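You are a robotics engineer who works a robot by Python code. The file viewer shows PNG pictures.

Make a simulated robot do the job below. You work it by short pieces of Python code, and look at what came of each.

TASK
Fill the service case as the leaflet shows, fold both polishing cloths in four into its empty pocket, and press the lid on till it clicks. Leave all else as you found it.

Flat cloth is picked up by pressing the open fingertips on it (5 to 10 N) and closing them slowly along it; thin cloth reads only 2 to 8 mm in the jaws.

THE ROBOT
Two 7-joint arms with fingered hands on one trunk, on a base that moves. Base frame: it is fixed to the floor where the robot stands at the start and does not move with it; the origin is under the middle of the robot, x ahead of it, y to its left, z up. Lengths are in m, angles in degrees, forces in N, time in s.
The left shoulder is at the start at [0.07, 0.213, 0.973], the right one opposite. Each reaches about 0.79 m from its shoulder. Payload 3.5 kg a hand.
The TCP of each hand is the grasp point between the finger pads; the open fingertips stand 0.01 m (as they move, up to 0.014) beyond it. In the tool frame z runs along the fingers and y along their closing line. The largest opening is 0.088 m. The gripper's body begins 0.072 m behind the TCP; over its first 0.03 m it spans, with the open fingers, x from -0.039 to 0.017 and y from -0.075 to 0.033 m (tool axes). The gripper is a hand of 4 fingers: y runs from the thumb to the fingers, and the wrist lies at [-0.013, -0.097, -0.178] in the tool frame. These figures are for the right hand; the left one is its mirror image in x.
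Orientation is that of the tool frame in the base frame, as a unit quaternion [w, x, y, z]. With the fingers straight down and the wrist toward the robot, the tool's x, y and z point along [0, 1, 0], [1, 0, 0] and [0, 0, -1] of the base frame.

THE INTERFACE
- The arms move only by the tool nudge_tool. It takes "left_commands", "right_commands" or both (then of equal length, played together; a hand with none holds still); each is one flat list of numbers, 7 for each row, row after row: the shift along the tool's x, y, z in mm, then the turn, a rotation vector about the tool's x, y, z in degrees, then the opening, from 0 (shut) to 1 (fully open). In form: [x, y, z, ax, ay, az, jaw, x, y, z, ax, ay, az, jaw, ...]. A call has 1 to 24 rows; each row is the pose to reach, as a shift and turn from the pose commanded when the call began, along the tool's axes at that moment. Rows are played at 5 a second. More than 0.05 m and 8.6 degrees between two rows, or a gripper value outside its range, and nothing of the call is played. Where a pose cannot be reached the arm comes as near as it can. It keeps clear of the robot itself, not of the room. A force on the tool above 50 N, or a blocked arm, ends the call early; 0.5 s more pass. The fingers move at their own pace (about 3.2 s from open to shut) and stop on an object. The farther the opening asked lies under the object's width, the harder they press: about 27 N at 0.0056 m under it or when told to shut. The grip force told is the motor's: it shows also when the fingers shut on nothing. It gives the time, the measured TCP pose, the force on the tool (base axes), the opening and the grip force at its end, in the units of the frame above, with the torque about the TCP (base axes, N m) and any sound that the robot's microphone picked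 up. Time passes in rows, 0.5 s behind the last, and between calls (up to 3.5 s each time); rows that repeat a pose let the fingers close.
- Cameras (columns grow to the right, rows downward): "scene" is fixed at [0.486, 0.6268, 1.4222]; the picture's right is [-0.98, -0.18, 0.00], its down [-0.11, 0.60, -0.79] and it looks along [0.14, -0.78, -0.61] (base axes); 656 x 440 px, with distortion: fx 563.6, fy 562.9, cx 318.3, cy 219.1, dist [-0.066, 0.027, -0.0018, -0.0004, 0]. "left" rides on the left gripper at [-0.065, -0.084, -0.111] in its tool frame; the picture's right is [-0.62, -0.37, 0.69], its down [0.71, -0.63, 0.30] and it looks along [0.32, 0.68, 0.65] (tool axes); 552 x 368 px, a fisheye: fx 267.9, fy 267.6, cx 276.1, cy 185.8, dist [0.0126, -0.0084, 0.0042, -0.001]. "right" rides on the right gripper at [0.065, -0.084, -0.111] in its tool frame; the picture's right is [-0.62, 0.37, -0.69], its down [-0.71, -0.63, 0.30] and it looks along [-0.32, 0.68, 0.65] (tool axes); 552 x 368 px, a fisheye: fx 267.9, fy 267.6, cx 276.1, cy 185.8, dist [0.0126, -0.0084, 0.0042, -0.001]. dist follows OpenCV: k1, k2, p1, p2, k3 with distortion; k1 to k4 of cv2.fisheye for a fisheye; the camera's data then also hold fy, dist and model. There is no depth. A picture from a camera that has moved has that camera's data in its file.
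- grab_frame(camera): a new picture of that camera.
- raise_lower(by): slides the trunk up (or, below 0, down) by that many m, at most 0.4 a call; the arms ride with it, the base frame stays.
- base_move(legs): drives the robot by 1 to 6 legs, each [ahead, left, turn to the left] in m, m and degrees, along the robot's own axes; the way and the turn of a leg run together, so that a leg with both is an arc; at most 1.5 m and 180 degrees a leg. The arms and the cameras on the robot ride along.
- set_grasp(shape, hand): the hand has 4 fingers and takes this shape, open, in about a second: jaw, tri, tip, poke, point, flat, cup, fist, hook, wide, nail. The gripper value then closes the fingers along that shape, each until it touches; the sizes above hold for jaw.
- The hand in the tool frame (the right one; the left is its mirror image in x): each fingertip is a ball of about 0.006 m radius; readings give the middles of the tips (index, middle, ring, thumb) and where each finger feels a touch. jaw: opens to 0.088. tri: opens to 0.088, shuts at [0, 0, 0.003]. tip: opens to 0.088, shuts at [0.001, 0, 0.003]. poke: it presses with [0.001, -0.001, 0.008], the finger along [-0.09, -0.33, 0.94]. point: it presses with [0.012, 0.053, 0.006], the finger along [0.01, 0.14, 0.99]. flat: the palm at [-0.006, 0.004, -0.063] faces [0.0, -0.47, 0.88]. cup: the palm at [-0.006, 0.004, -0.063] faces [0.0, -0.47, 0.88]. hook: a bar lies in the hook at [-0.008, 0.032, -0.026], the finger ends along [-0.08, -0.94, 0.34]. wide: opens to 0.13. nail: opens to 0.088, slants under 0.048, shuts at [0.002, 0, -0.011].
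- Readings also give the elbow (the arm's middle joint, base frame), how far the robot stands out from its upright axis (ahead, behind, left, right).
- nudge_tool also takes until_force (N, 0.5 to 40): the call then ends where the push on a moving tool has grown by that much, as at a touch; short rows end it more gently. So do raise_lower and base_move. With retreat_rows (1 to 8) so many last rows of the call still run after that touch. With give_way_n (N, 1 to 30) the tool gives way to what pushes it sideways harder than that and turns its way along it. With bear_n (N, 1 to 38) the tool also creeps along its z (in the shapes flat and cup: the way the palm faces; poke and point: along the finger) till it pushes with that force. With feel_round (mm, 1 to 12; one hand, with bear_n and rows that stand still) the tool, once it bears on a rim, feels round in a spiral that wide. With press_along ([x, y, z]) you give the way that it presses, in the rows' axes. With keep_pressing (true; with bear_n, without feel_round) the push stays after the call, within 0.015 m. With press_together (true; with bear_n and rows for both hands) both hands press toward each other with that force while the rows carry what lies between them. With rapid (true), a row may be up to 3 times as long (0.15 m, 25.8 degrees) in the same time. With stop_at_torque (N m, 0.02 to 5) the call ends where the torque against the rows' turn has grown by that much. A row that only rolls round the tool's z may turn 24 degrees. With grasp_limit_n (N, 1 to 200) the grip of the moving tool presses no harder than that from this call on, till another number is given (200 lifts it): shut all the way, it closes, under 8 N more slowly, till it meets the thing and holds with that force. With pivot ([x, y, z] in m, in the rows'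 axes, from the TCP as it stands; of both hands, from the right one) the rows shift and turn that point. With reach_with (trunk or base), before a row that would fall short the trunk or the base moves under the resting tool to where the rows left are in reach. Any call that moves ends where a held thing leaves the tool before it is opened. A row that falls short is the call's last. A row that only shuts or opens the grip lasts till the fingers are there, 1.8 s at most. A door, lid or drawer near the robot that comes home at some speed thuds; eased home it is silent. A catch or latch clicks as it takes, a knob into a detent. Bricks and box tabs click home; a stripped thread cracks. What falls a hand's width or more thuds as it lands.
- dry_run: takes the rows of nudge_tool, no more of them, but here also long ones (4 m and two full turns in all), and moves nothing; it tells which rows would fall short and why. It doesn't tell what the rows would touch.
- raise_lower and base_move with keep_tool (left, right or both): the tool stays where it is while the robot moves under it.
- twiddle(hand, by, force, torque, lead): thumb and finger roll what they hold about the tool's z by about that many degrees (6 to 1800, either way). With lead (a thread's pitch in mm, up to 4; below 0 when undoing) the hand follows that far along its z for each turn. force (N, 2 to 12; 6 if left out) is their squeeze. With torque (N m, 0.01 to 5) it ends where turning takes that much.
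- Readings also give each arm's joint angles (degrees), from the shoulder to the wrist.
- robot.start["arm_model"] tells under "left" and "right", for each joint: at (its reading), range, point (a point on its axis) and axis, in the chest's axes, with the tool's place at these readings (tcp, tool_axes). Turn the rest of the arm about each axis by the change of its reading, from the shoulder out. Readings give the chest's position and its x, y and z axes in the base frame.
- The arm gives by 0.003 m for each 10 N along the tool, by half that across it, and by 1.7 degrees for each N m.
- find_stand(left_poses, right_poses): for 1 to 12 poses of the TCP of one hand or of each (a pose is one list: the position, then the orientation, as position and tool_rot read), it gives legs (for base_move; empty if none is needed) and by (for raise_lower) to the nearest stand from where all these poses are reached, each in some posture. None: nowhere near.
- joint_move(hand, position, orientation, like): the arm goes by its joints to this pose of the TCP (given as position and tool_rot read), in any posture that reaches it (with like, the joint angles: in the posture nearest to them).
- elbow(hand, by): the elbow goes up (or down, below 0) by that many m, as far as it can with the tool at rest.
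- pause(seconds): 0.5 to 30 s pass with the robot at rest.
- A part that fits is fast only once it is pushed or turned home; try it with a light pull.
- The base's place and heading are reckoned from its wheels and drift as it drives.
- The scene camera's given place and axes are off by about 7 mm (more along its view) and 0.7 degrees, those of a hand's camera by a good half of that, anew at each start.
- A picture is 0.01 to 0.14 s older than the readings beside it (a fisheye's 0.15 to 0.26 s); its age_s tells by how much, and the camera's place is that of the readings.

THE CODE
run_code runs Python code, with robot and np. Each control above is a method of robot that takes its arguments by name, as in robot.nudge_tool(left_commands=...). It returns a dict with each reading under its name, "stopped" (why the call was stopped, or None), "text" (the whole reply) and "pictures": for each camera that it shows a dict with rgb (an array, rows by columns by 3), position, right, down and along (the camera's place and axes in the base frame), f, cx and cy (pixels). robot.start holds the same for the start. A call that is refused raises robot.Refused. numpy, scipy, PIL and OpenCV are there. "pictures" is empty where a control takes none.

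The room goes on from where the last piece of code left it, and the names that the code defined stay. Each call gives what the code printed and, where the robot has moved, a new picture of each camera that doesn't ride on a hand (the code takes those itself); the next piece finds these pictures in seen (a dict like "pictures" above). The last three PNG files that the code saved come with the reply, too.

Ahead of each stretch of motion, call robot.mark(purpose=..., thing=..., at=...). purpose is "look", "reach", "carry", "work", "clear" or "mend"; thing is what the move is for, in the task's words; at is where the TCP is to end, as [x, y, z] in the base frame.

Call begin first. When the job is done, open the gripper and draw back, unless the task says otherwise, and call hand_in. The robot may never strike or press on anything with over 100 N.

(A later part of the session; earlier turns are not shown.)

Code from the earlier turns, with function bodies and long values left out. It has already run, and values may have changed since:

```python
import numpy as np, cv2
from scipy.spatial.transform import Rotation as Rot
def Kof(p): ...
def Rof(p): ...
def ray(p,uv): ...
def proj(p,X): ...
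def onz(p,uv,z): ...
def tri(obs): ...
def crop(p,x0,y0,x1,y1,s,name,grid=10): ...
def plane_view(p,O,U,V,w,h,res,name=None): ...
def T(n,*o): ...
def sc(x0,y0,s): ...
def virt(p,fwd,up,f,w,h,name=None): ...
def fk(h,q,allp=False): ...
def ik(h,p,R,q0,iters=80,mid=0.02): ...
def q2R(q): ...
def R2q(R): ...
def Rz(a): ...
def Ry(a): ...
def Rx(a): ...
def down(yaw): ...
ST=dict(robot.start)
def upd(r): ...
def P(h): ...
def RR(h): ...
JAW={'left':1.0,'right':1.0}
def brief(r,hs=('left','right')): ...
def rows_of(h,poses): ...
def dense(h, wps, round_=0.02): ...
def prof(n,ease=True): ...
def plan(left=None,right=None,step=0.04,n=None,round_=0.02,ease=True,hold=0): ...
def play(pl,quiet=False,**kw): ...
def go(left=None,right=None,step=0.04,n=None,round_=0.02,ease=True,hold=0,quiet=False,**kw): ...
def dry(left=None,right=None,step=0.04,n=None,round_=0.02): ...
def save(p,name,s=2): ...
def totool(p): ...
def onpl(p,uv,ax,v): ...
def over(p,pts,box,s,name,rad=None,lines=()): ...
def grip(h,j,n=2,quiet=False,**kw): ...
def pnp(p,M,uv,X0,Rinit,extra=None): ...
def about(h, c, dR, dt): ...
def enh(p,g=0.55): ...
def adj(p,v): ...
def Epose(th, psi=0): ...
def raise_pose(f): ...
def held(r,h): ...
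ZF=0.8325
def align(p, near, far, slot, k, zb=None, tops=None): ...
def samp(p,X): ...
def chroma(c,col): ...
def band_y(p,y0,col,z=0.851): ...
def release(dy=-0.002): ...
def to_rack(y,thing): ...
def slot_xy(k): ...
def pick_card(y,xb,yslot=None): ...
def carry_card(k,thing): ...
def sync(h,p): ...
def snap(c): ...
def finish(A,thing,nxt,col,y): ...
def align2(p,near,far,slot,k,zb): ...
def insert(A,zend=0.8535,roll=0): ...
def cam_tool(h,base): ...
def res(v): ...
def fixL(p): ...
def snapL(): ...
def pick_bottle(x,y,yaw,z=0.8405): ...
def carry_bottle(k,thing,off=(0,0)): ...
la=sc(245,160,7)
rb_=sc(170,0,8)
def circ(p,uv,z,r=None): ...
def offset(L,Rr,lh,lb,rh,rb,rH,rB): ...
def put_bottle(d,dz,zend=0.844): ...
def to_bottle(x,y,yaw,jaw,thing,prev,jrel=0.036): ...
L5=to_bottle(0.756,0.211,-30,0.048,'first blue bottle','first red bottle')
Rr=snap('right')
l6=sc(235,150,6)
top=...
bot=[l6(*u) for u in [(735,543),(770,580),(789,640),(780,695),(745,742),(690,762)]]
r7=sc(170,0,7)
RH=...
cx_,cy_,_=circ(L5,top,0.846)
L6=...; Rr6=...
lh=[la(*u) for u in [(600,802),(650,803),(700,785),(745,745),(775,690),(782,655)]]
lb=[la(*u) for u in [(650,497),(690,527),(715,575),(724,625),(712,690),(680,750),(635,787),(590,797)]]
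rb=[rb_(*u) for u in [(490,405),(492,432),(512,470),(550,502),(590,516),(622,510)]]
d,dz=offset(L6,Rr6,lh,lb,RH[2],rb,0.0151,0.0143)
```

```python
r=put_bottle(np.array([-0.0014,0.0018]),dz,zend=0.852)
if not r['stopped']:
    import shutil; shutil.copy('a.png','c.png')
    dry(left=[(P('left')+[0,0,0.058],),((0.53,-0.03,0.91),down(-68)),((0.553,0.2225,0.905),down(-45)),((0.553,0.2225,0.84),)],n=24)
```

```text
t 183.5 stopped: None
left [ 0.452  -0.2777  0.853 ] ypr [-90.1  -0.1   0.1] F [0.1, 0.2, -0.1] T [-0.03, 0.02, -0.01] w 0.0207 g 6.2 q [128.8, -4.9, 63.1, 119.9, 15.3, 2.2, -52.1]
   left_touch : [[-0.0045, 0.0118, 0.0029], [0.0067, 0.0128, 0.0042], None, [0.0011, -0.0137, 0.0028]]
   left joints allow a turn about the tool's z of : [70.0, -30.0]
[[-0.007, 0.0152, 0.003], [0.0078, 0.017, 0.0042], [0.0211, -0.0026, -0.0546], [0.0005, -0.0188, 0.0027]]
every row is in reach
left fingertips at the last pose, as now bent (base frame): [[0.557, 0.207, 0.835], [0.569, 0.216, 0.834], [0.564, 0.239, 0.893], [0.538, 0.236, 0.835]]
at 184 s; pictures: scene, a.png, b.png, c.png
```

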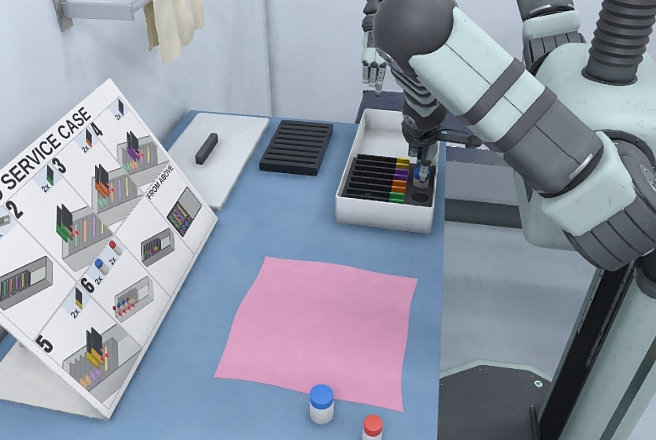

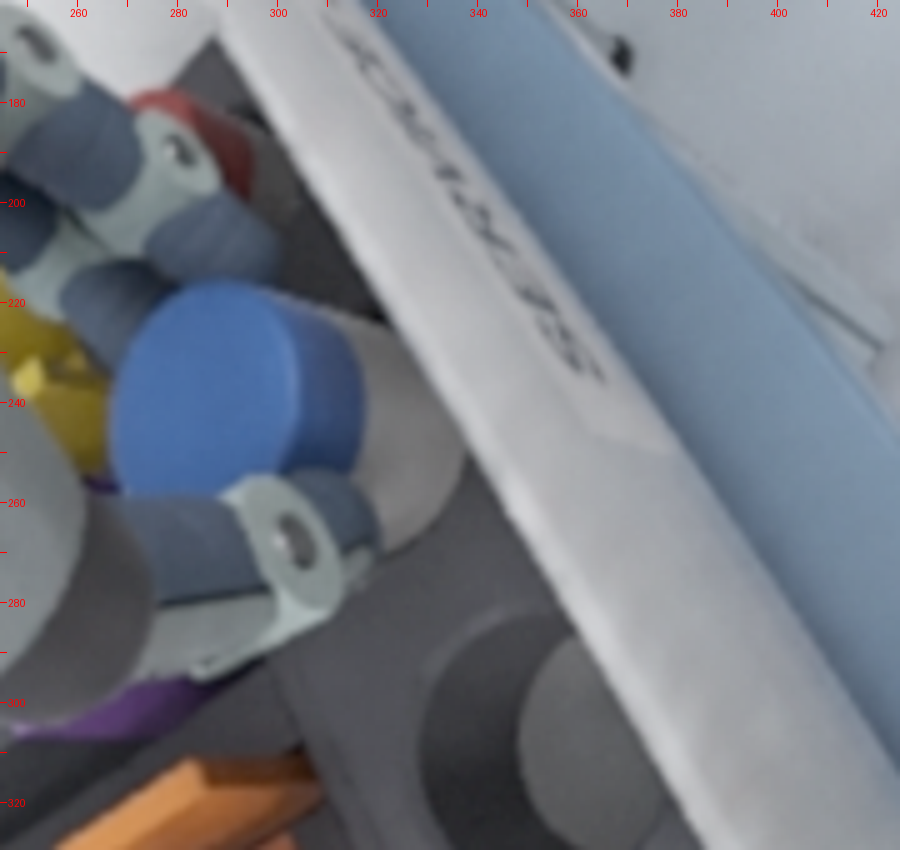

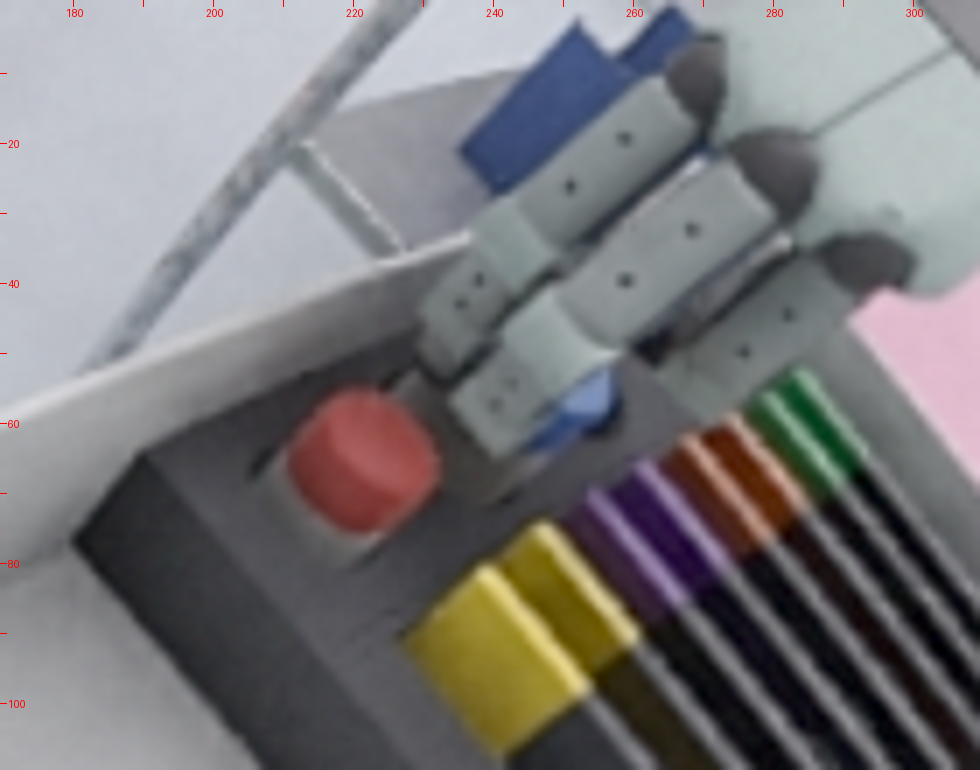

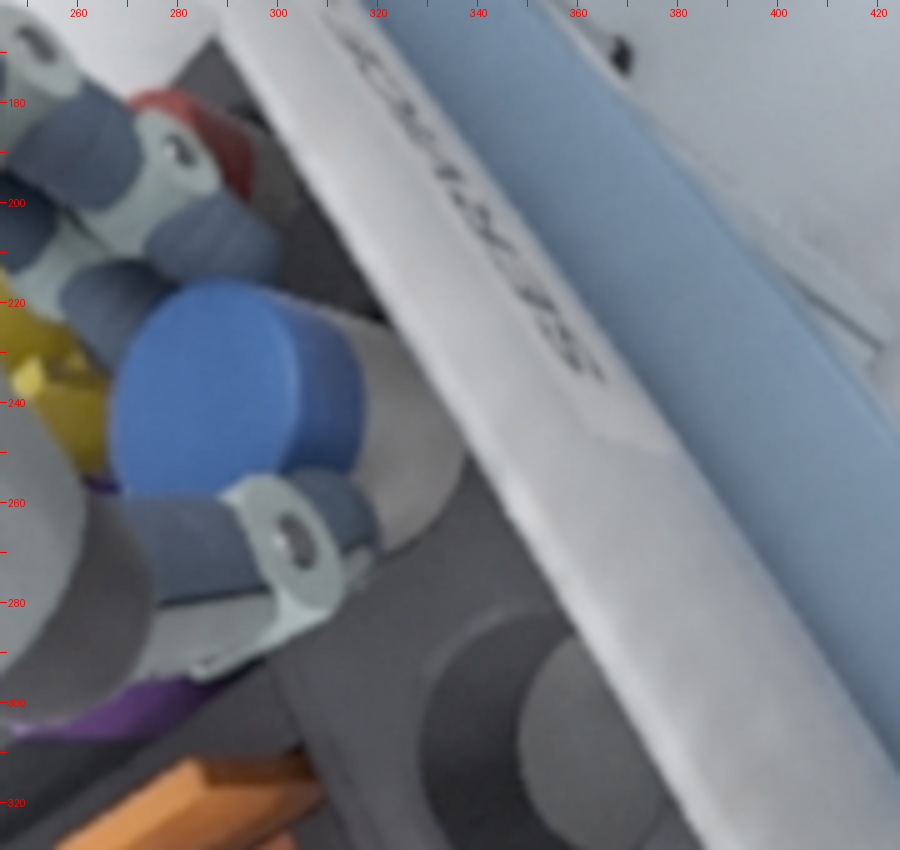

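```python
L7=to_bottle(0.553,0.2225,-55,0.046,'second blue bottle','first blue bottle',jrel=0.033)
save(L7,'b.png')
```

```text
t 189.2 stopped: None
left [0.5522 0.2219 0.8768] ypr [-55.1   0.2  -0.2] F [0.2, 0.2, 0.1] T [-0.02, 0.03, -0.03] w 0.0448 g 0.1 q [152.3, 94.0, 46.3, 117.3, 74.2, -22.6, -112.5]
   left joints allow a turn about the tool's z of : [130.0, -70.0]
at 189 s; pictures: scene, a.png, b.png
```

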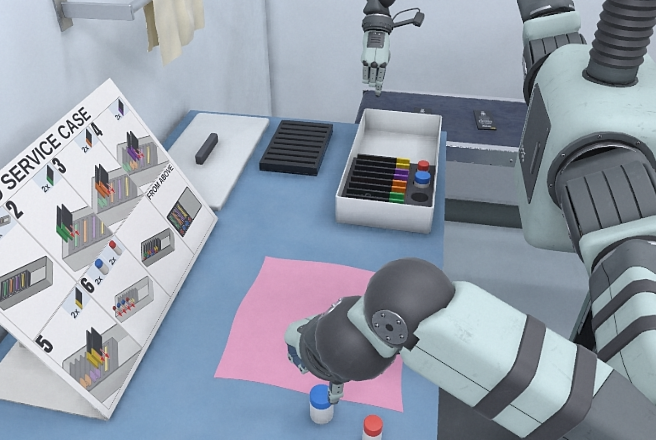

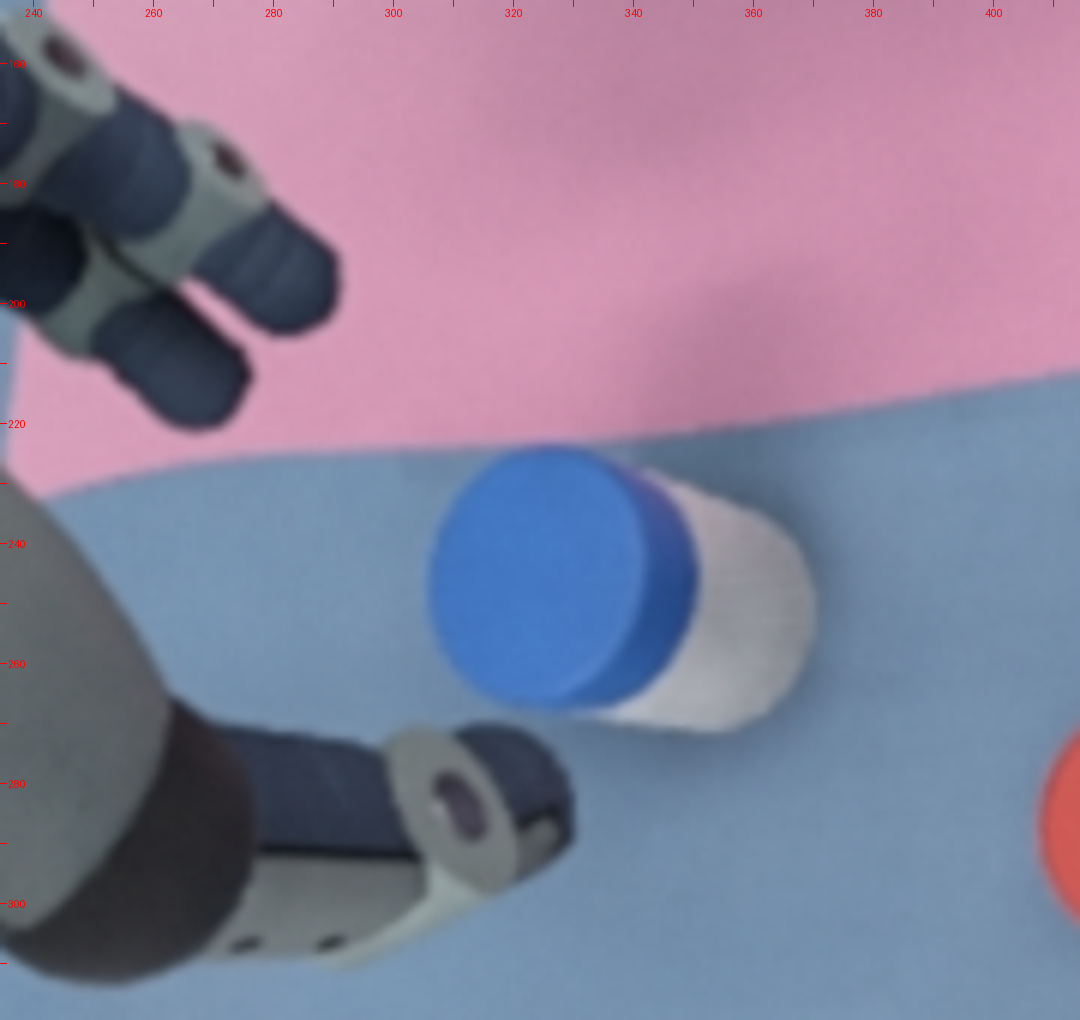

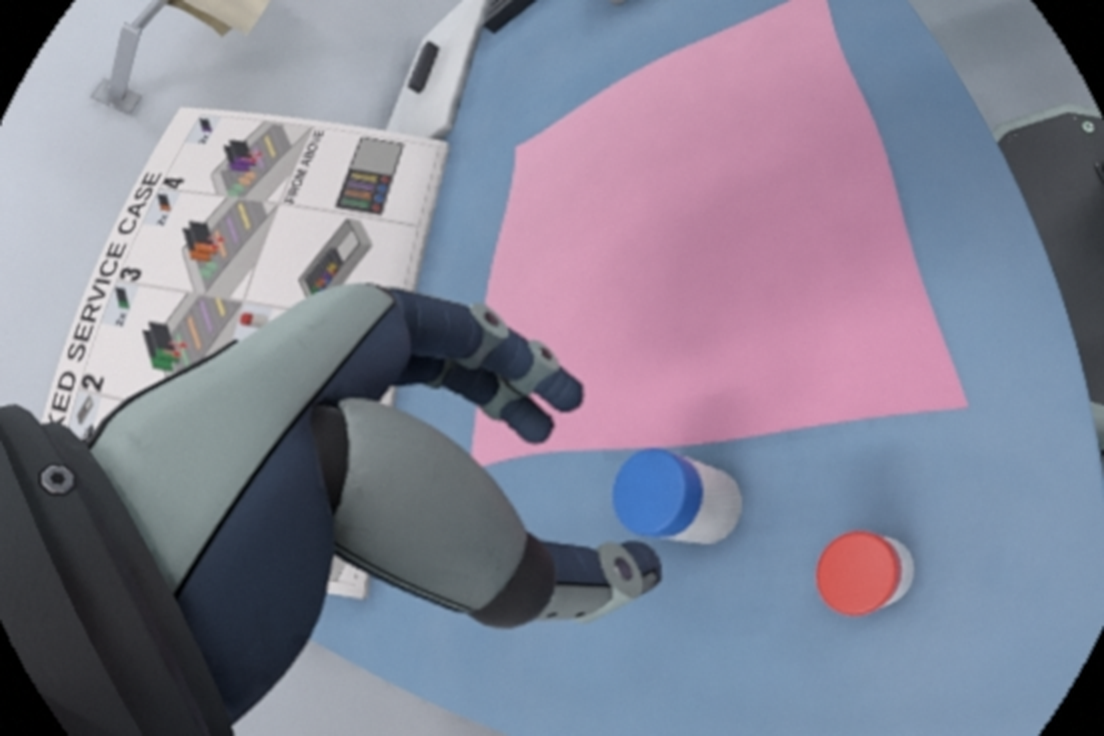

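```python
top=[l6(*u) for u in [(427,590),(445,515),(490,465),(550,445),(600,465),(636,515),(646,570),(632,635),(585,686),(530,705),(470,685),(438,645)]]
cx_,cy_,rr=circ(L7,top,0.846); print(cx_,cy_,rr,'red',onz(L7,[(428.5,286)],0.846))
if pick_bottle(cx_,cy_,-55): L8,Rr8=carry_bottle(1,'second blue bottle',off=(0.0015,0.005))
```

```text
0.5520803921116504 0.22149963483409843 0.014102421520698209 red [[0.4865 0.2507 0.846 ]]
t 191.2 stopped: None
left [0.5513 0.221  0.8396] ypr [-55.1   0.2  -0.2] F [0.3, 0.1, 0.0] T [-0.01, 0.03, -0.02] w 0.0448 g 0.1 q [148.9, 96.0, 42.4, 117.7, 69.4, -18.8, -115.4]
   left joints allow a turn about the tool's z of : [130.0, -70.0]
t 193.2 stopped: None
left [0.5513 0.2209 0.8398] ypr [-55.1   0.1  -0.3] F [0.3, 0.0, 0.0] T [-0.02, 0.03, -0.02] w 0.0215 g 6.6 q [149.0, 96.1, 42.4, 117.7, 69.4, -18.8, -115.4]
   left_mean force : [0.31, 0.08, 0.12]
   left_touch : [[-0.0047, 0.0118, 0.0042], [0.0067, 0.0139, 0.0035], None, [0.001, -0.0141, 0.0032]]
   right_mean force : [-0.19, 0.17, 0.56]
   left joints allow a turn about the tool's z of : [130.0, -70.0]
[[[-0.0075, 0.0158, 0.0044], [0.0064, 0.0178, 0.0037], [0.0215, -0.0068, -0.052], [0.0004, -0.0178, 0.0025]]]
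t 197.2 stopped: None
left [ 0.4544 -0.2318  0.8788] ypr [-89.5   0.    0.2] F [0.2, 0.2, -0.2] T [-0.02, 0.03, -0.02] w 0.0196 g 6.7 q [125.5, 8.4, 70.4, 127.5, 26.1, 0.3, -55.4]
   left_touch : [[-0.0066, 0.0105, 0.0045], [0.007, 0.0122, 0.0045], None, [0.0011, -0.0139, 0.0032]]
   left joints allow a turn about the tool's z of : [90.0, -50.0]
[[-0.0075, 0.0145, 0.0035], [0.0076, 0.0174, 0.0026], [0.0218, -0.003, -0.0549], [0.0004, -0.0184, 0.0034]]
at 197 s; pictures: scene, a.png, b.png
```

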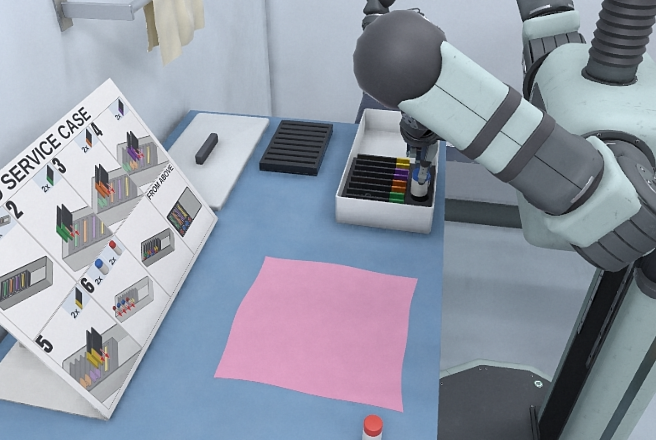

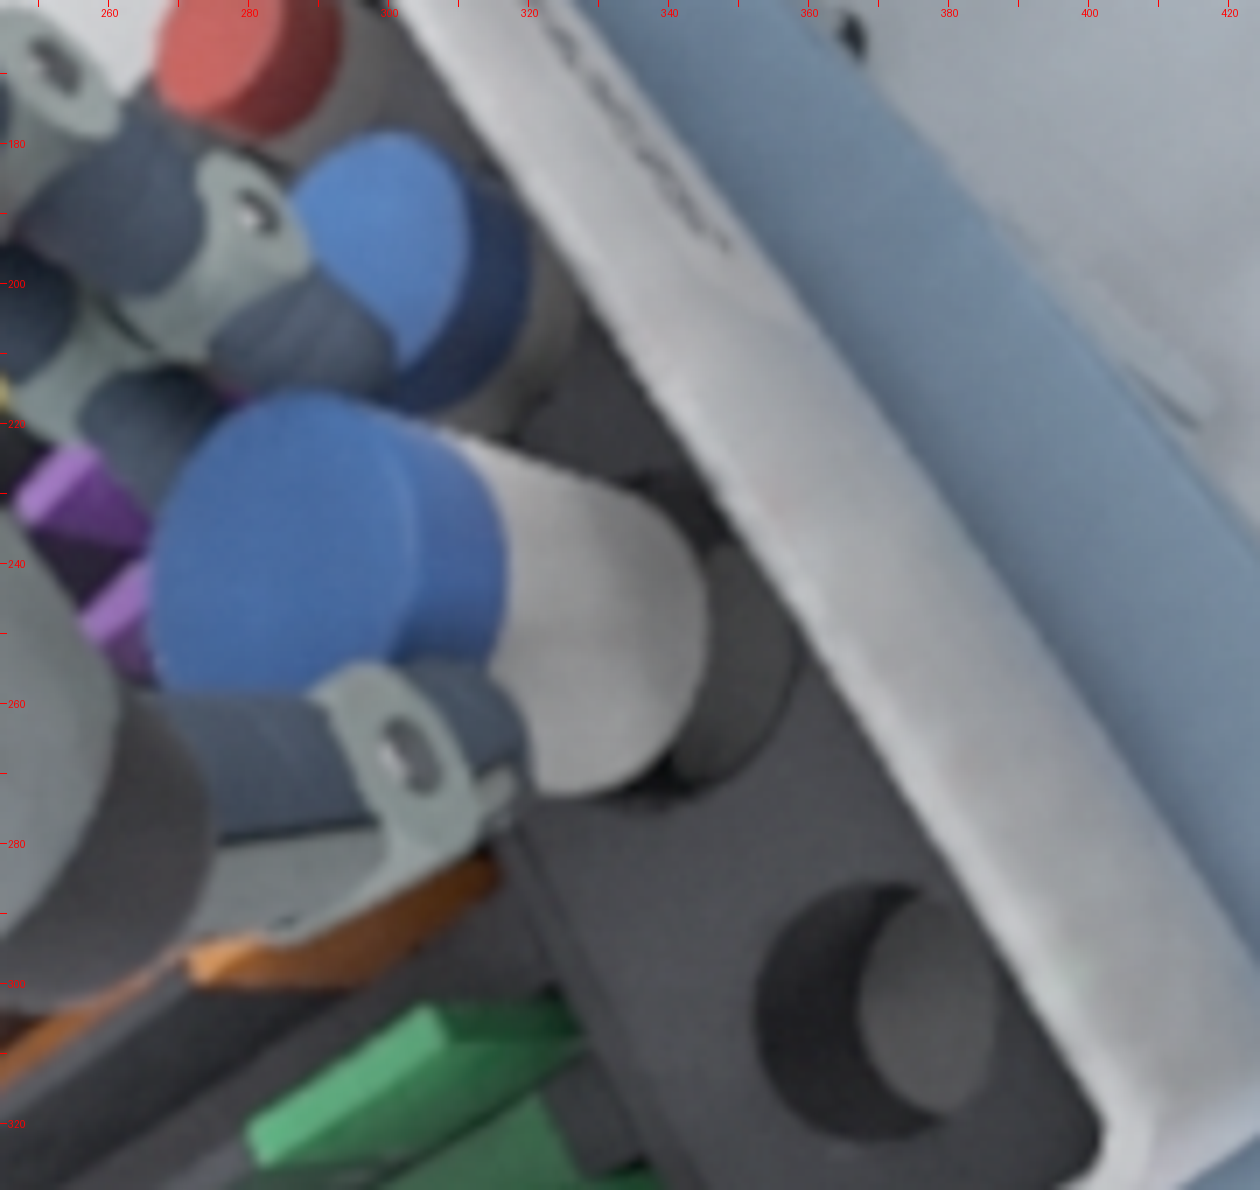

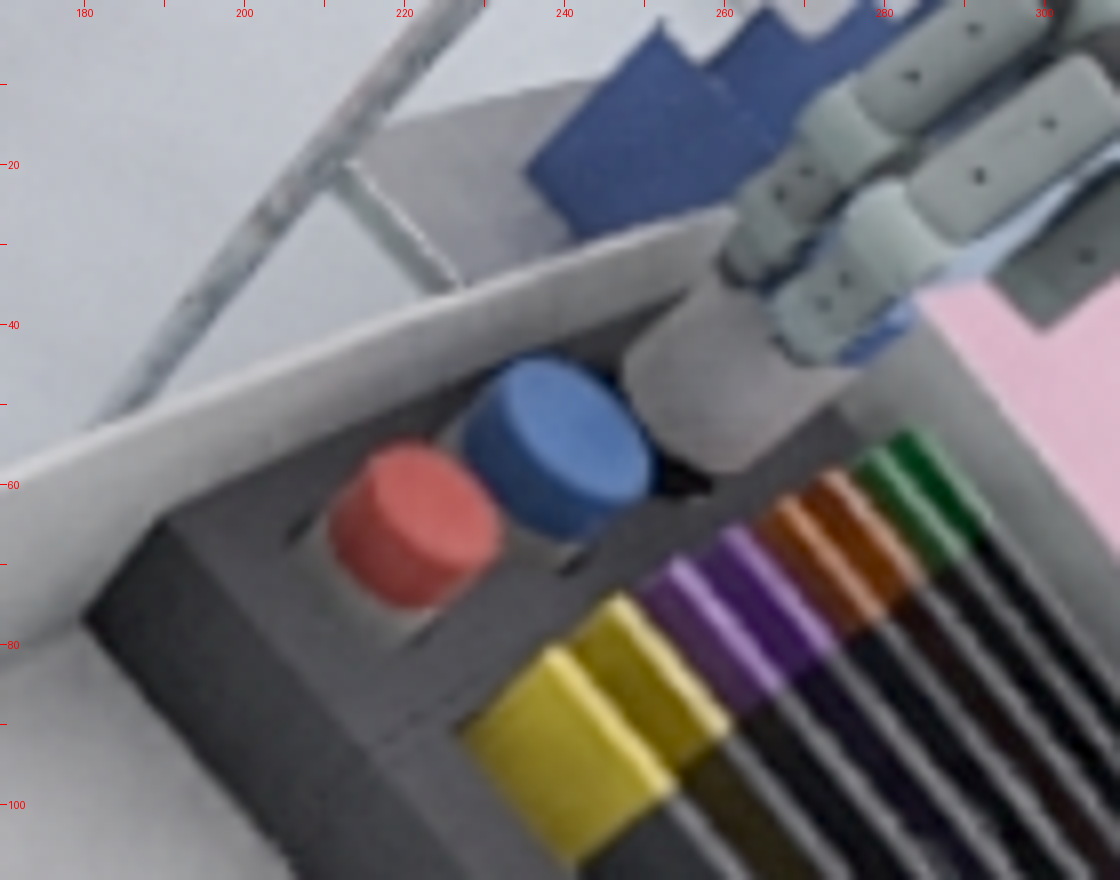

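```python
lh=[la(*u) for u in [(600,800),(650,808),(700,798),(750,765),(785,710),(800,655),(650,475)]]
lb=[la(*u) for u in [(640,492),(678,525),(702,575),(709,625),(698,690),(668,745),(625,782),(580,795)]]
rb=[rb_(*u) for u in [(622,365),(625,392),(648,430),(685,462),(722,474),(745,468)]]
h1L=circ(L8,[la(*u) for u in [(756,1020),(770,950),(815,900),(875,882),(918,890),(775,1085),(820,1127),(880,1141),(945,1118)]],ZF); print('hole1 in L',h1L)
d,dz=offset(L8,Rr8,lh,lb,RH[1],rb,0.0153,0.0143)
print(d)
```

```text
hole1 in L [ 0.4557 -0.1866  0.0117]
hole L [ 0.454  -0.2283  0.0009] [ 0.4544 -0.2294  0.0165] R [ 0.4517 -0.2395  0.0005]
dz 0.0105 L [ 0.0023 -0.0012] R [ 0.0024 -0.0007] free radius 0.015132296683805372 0.014350161387978354
bottle foot in left frame rel TCP [ 0.0008  0.0018 -0.036 ]
[ 0.0024 -0.001 ]
at 197 s; pictures: none, as the robot has not moved
```

```python
r=put_bottle(np.array([0.0018,-0.0005]),dz,zend=0.853)
for yaw in (-45,-60,-75):
    print(yaw); dry(left=[(P('left')+[0,0,0.058],),((0.50,0.0,0.91),down((-90+yaw)/2)),((0.4865,0.2507,0.905),down(yaw)),((0.4865,0.2507,0.84),)],n=24)
```

```text
t 199.5 stopped: None
left [ 0.4529 -0.2312  0.8525] ypr [-89.7   0.    0.2] F [-0.3, -0.2, -0.1] T [-0.01, 0.01, 0.0] w 0.0196 g 6.8 q [122.2, 6.7, 67.5, 127.8, 24.8, 4.6, -57.8]
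   left_touch : [[-0.0062, 0.0106, 0.0041], [0.0068, 0.0131, 0.0044], None, [0.001, -0.0141, 0.0029]]
   left joints allow a turn about the tool's z of : [90.0, -50.0]
[[-0.0085, 0.0153, 0.0036], [0.0076, 0.0174, 0.0026], [0.0218, -0.003, -0.0549], [0.0004, -0.0184, 0.0034]]
-45
left hand would fall short: row 9, 10, 11, 12, 13, 14, 15, 16, 17, 18 (row 9: joint 4 at its end (1 is at the shoulder); short by 0.009 m and 1.0 degrees; another posture of the arm reaches the last pose; with reach_with the robot looks for a place from which the rows are in reach)
left fingertips at the last pose, as now bent (base frame): [[0.492, 0.234, 0.836], [0.505, 0.244, 0.837], [0.5, 0.267, 0.895], [0.475, 0.263, 0.837]]
-60
every row is in reach
left fingertips at the last pose, as now bent (base frame): [[0.488, 0.233, 0.836], [0.503, 0.239, 0.837], [0.504, 0.263, 0.895], [0.479, 0.266, 0.837]]
-75
every row is in reach
left fingertips at the last pose, as now bent (base frame): [[0.484, 0.233, 0.836], [0.5, 0.236, 0.837], [0.507, 0.258, 0.895], [0.483, 0.267, 0.837]]
at 200 s; pictures: scene, a.png, b.png
```

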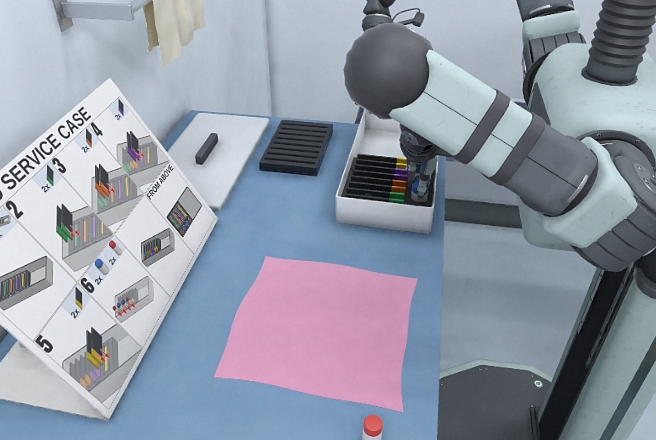

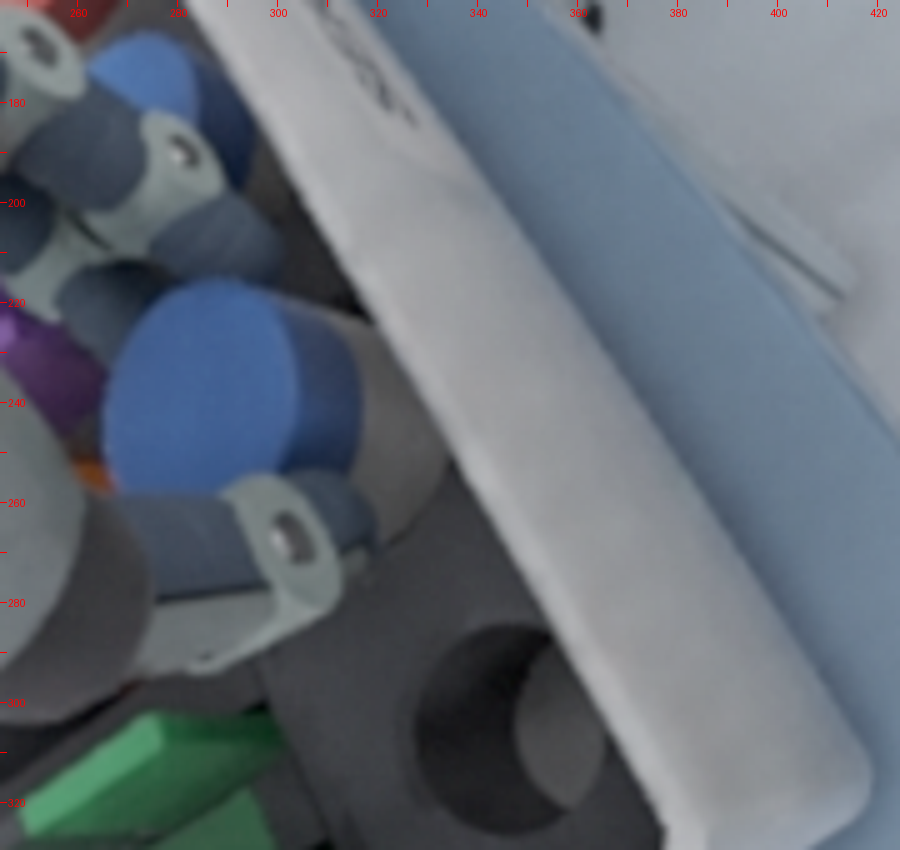

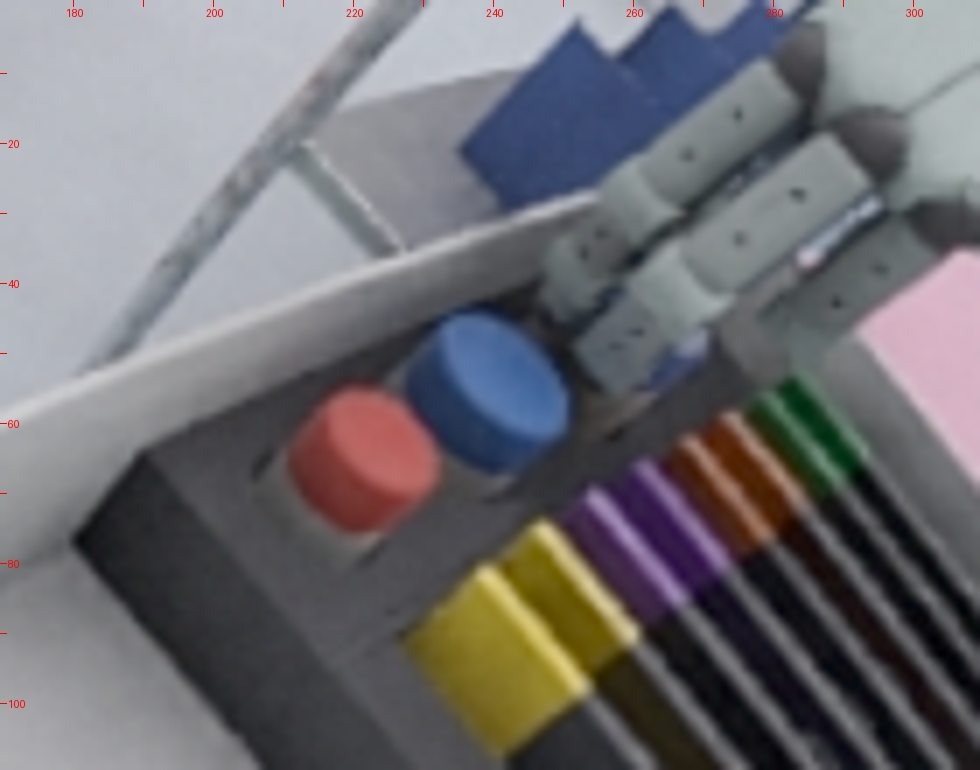

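```python
L9=to_bottle(0.4865,0.2507,-68,0.040,'second red bottle','second blue bottle',jrel=0.033)
```

```text
t 205.2 stopped: None
left [0.4877 0.2501 0.8781] ypr [-68.4   0.   -0. ] F [0.2, 0.1, 0.0] T [-0.01, 0.01, -0.02] w 0.0377 g 0.0 q [95.7, 101.1, 101.7, 118.3, 79.1, -34.8, -132.3]
   left joints allow a turn about the tool's z of : [10.0, -60.0]
at 205 s; pictures: scene, a.png
```

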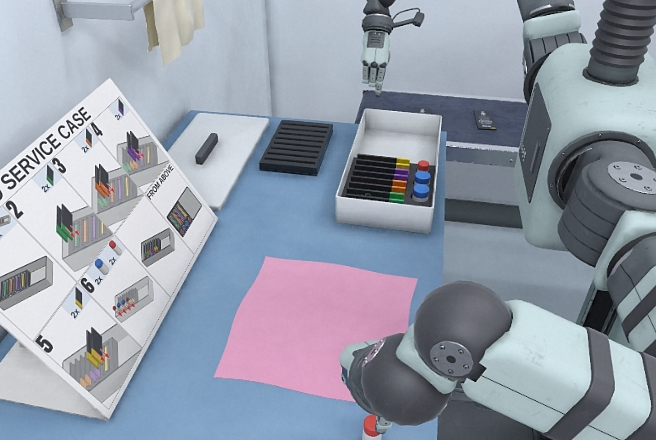

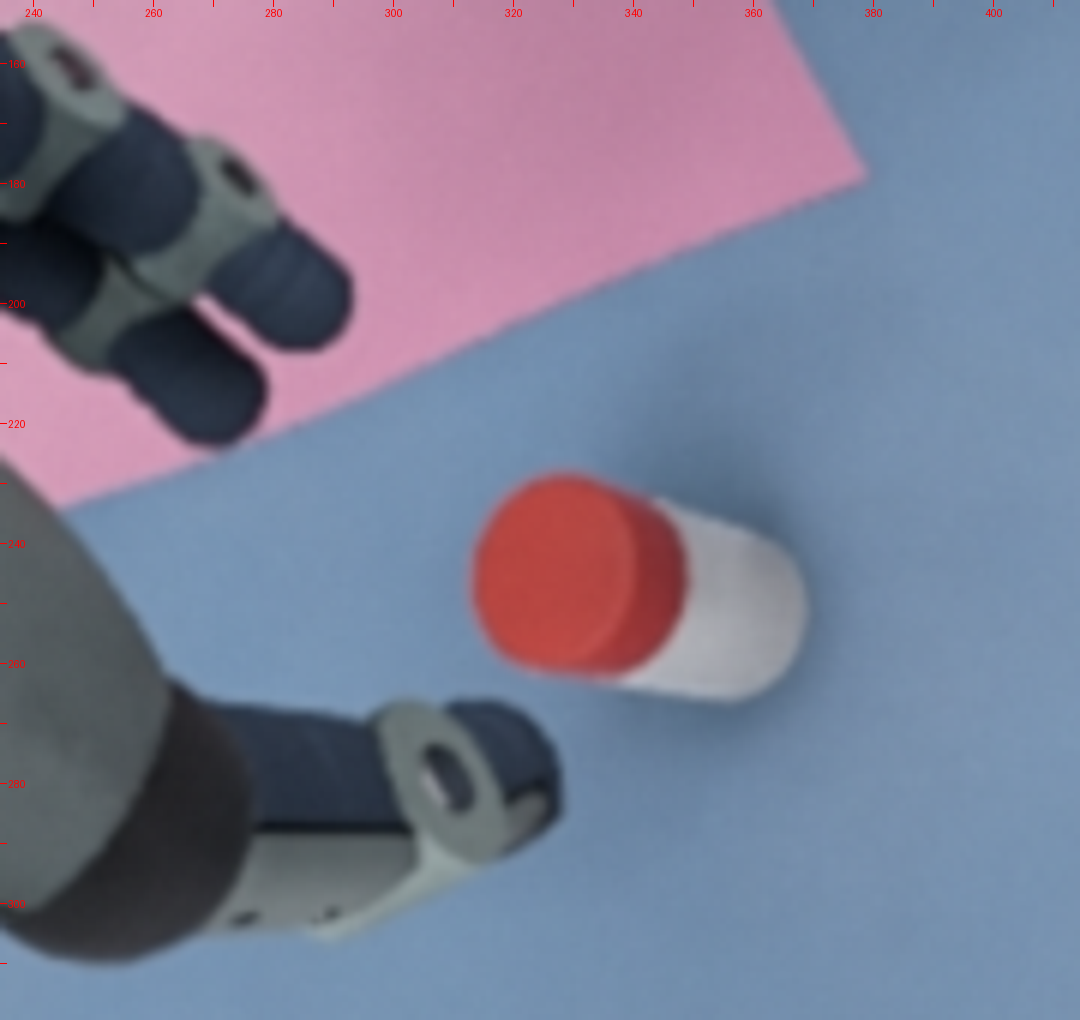

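```python
top=[l6(*u) for u in [(471,580),(485,523),(520,485),(565,472),(605,488),(630,527),(637,570),(625,620),(592,658),(545,672),(503,655),(479,622)]]
cx_,cy_,rr=circ(L9,top,0.846); print(cx_,cy_,rr)
if pick_bottle(cx_,cy_,-68): L10,Rr10=carry_bottle(0,'second red bottle',off=(0.0022,0.0042))
```

```text
0.48609173506348663 0.24986163653453536 0.01075948852538303
t 207.1 stopped: None
left [0.4854 0.2499 0.8411] ypr [-67.7   0.1  -0. ] F [0.3, 0.2, 0.0] T [-0.02, 0.04, -0.02] w 0.0377 g 0.1 q [93.2, 102.9, 95.0, 119.2, 71.6, -31.3, -133.9]
   left joints allow a turn about the tool's z of : [20.0, -60.0]
t 209.0 stopped: None
left [0.4855 0.2499 0.8413] ypr [-67.7   0.1  -0.1] F [0.4, 0.0, 0.0] T [0.0, 0.04, -0.03] w 0.0137 g 7.0 q [93.2, 102.9, 95.0, 119.2, 71.6, -31.3, -133.9]
   left_mean force : [0.32, 0.03, 0.11]
   left_touch : [[-0.005, 0.0089, 0.0029], [0.007, 0.011, 0.0042], None, [0.0009, -0.0102, 0.0032]]
   right_mean force : [-0.16, 0.34, 0.65]
   left joints allow a turn about the tool's z of : [20.0, -60.0]
[[[-0.007, 0.0119, 0.0025], [0.0074, 0.0144, 0.004], [0.0215, -0.0059, -0.0506], [0.0, -0.0141, 0.0034]]]
t 213.1 stopped: None
left [ 0.4541 -0.1879  0.8792] ypr [-90.2  -0.    0.5] F [0.1, 0.4, -0.1] T [-0.03, 0.01, 0.0] w 0.0137 g 9.2 q [96.5, 19.8, 100.6, 133.1, 61.8, 2.6, -63.9]
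   left_touch : [[-0.0037, 0.0084, 0.0027], [0.0069, 0.0105, 0.0041], None, [0.0024, -0.0105, 0.0028]]
   left joints allow a turn about the tool's z of : [110.0, -50.0]
[[-0.007, 0.0113, 0.0029], [0.008, 0.0147, 0.0037], [0.0213, -0.0043, -0.0554], [0.0015, -0.0142, 0.0016]]
at 213 s; pictures: scene, a.png, b.png
```

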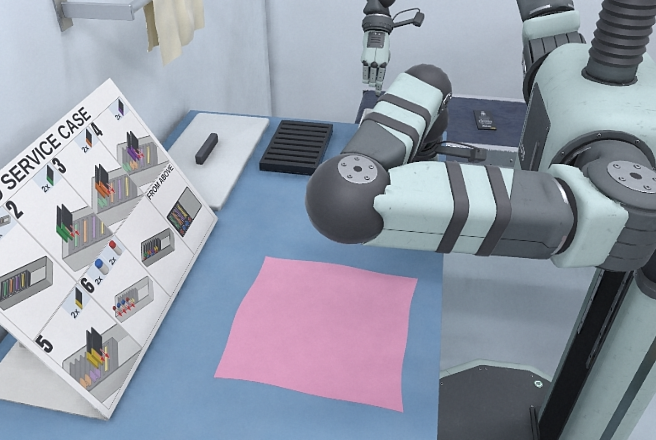

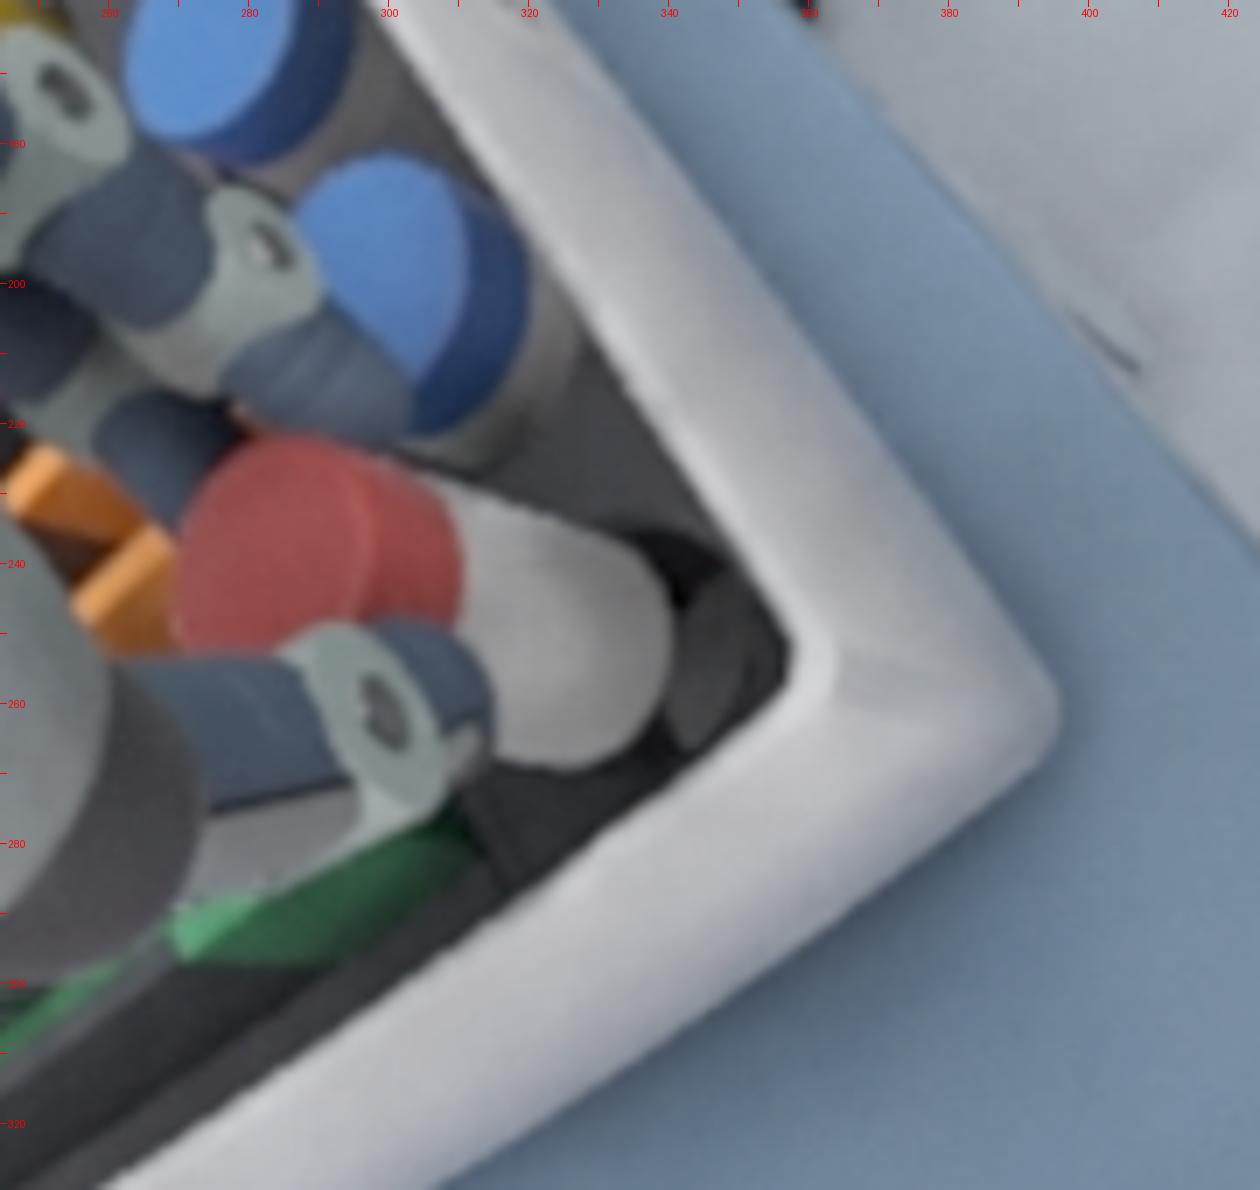

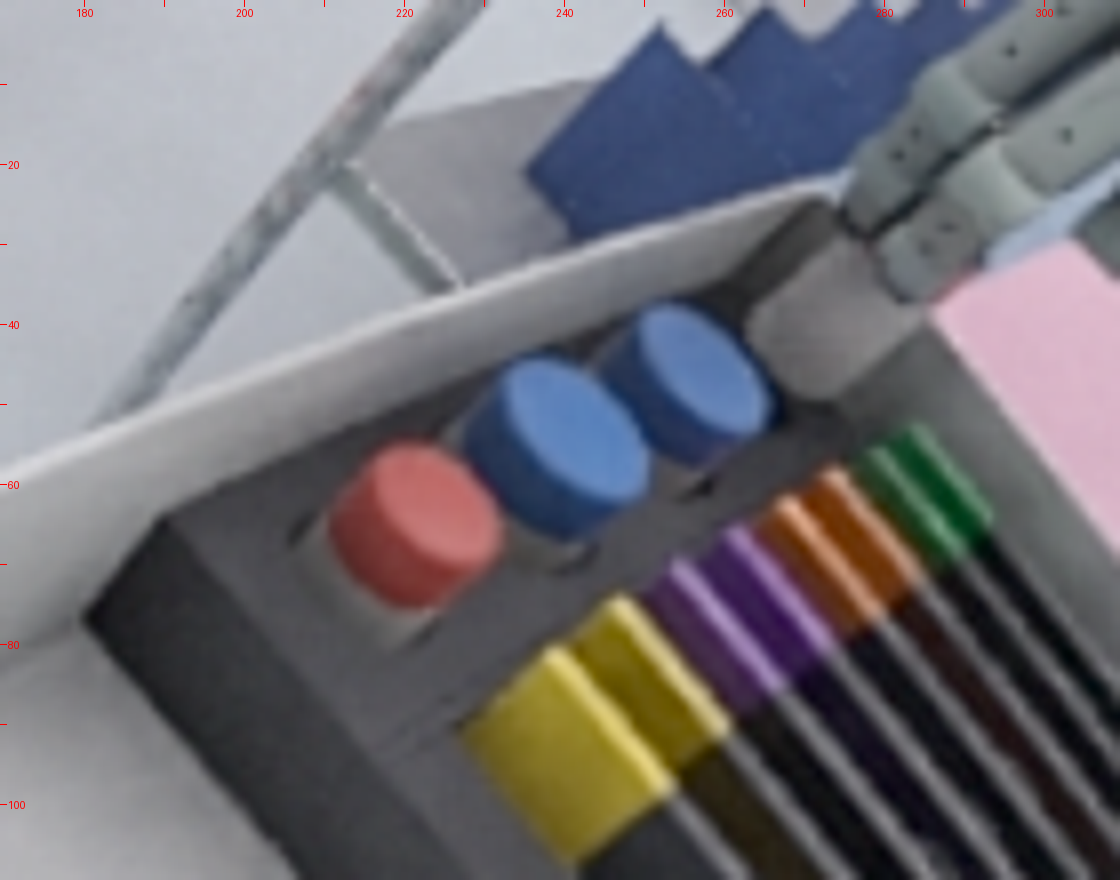

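```python
lh=[la(*u) for u in [(605,532),(660,528),(710,550),(745,595),(750,650),(735,700),(695,748),(650,765)]]
lb=[la(*u) for u in [(600,535),(640,563),(665,605),(672,650),(660,705),(625,750),(580,769),(550,770)]]
rb=[rb_(*u) for u in [(748,320),(752,345),(775,378),(805,397),(830,399)]]
d,dz=offset(L10,Rr10,lh,lb,RH[0],rb,0.0117,0.011); print(d)
if np.linalg.norm(d)<0.006 and 0.006<dz<0.016: r=put_bottle(d,dz,zend=0.859)
```

```text
hole L [ 0.4552 -0.1857  0.0004] [ 0.4557 -0.1859  0.0121] R [ 0.4526 -0.1969  0.0005]
dz 0.0115 L [0.0021 0.0011] R [0.0016 0.0007] free radius 0.011151950410598735 0.010997894247214588
bottle foot in left frame rel TCP [ 0.0019  0.0028 -0.0352]
[0.0019 0.0009]
t 215.1 stopped: None
left [ 0.4516 -0.189   0.8594] ypr [-90.2  -0.    0.5] F [0.1, -0.1, 0.0] T [-0.01, 0.0, 0.0] w 0.0137 g 8.8 q [94.2, 19.5, 97.8, 133.4, 60.6, 6.3, -65.6]
   left_touch : [[-0.004, 0.008, 0.0032], [0.007, 0.0111, 0.0036], None, [0.0017, -0.0101, 0.0033]]
   left joints allow a turn about the tool's z of : [110.0, -50.0]
[[-0.007, 0.0113, 0.0029], [0.008, 0.0147, 0.0037], [0.0213, -0.0043, -0.0554], [0.0015, -0.0142, 0.0016]]
at 215 s; pictures: scene, a.png, b.png
```

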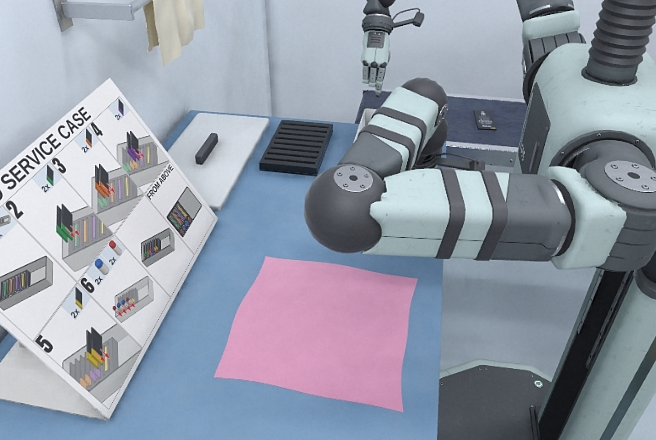

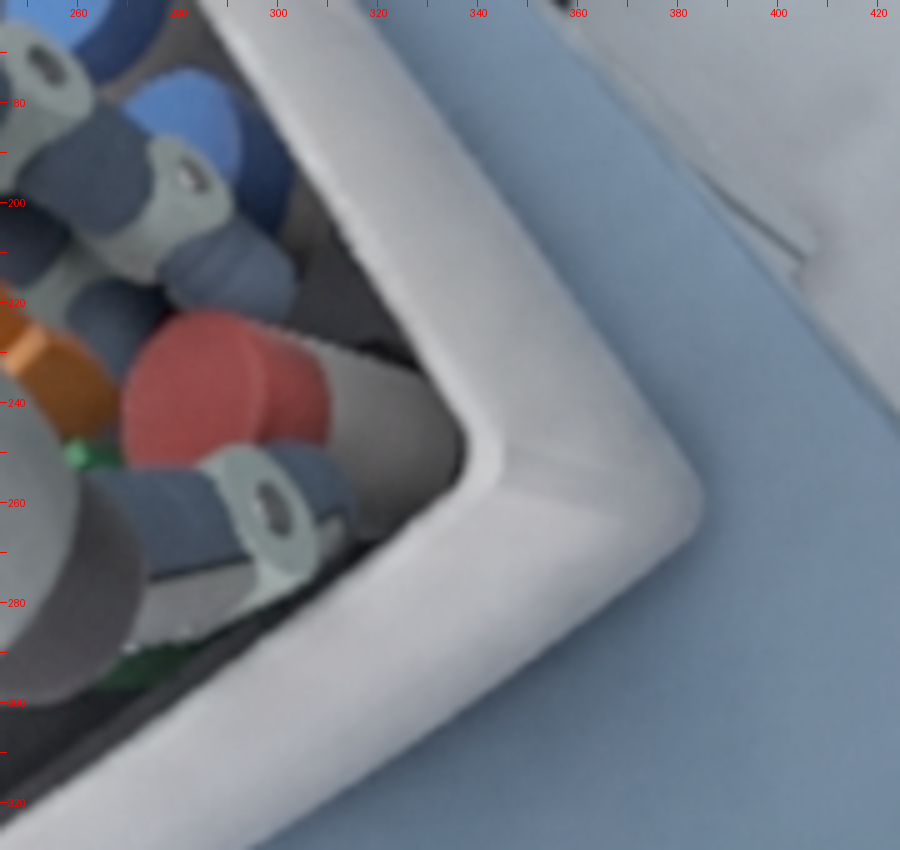

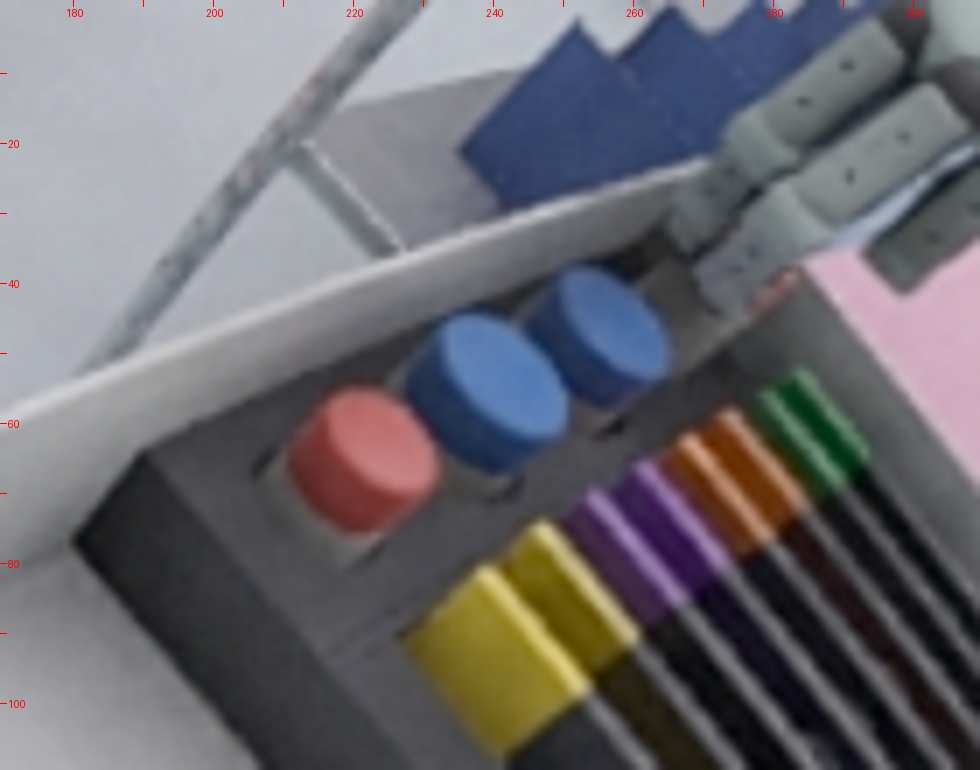

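```python
print(P('left'), P('right'), JAW)
print(ST.keys())
```

```text
[ 0.4529 -0.1884  0.8595] [ 0.5598 -0.4917  0.9143] {'left': 0.0, 'right': 0.10227272727272727}
dict_keys(['stopped', 'text', 'time', 'left_position', 'left_tool_rot', 'left_ft_force', 'left_torque', 'left_width', 'left_gripper_force', 'left_shape', 'left_fingertips', 'left_joint angles', 'left_elbow', 'right_position', 'right_tool_rot', 'right_ft_force', 'right_torque', 'right_width', 'right_gripper_force', 'right_shape', 'right_fingertips', 'right_joint angles', 'right_elbow', 'trunk travel left (down, up)', 'robot x, y, heading', 'stands out', 'chest position', 'chest axes', 'pictures', 'arm_model', "right joints allow a turn about the tool's z of", 'right_touch', 'stopped in row 5 (right hand)', 'left_mean force', 'right_mean force', "left joints allow a turn about the tool's z of", 'stopped in row 9 (right hand)', 'left_touch'])
at 215 s; pictures: none, as the robot has not moved
```

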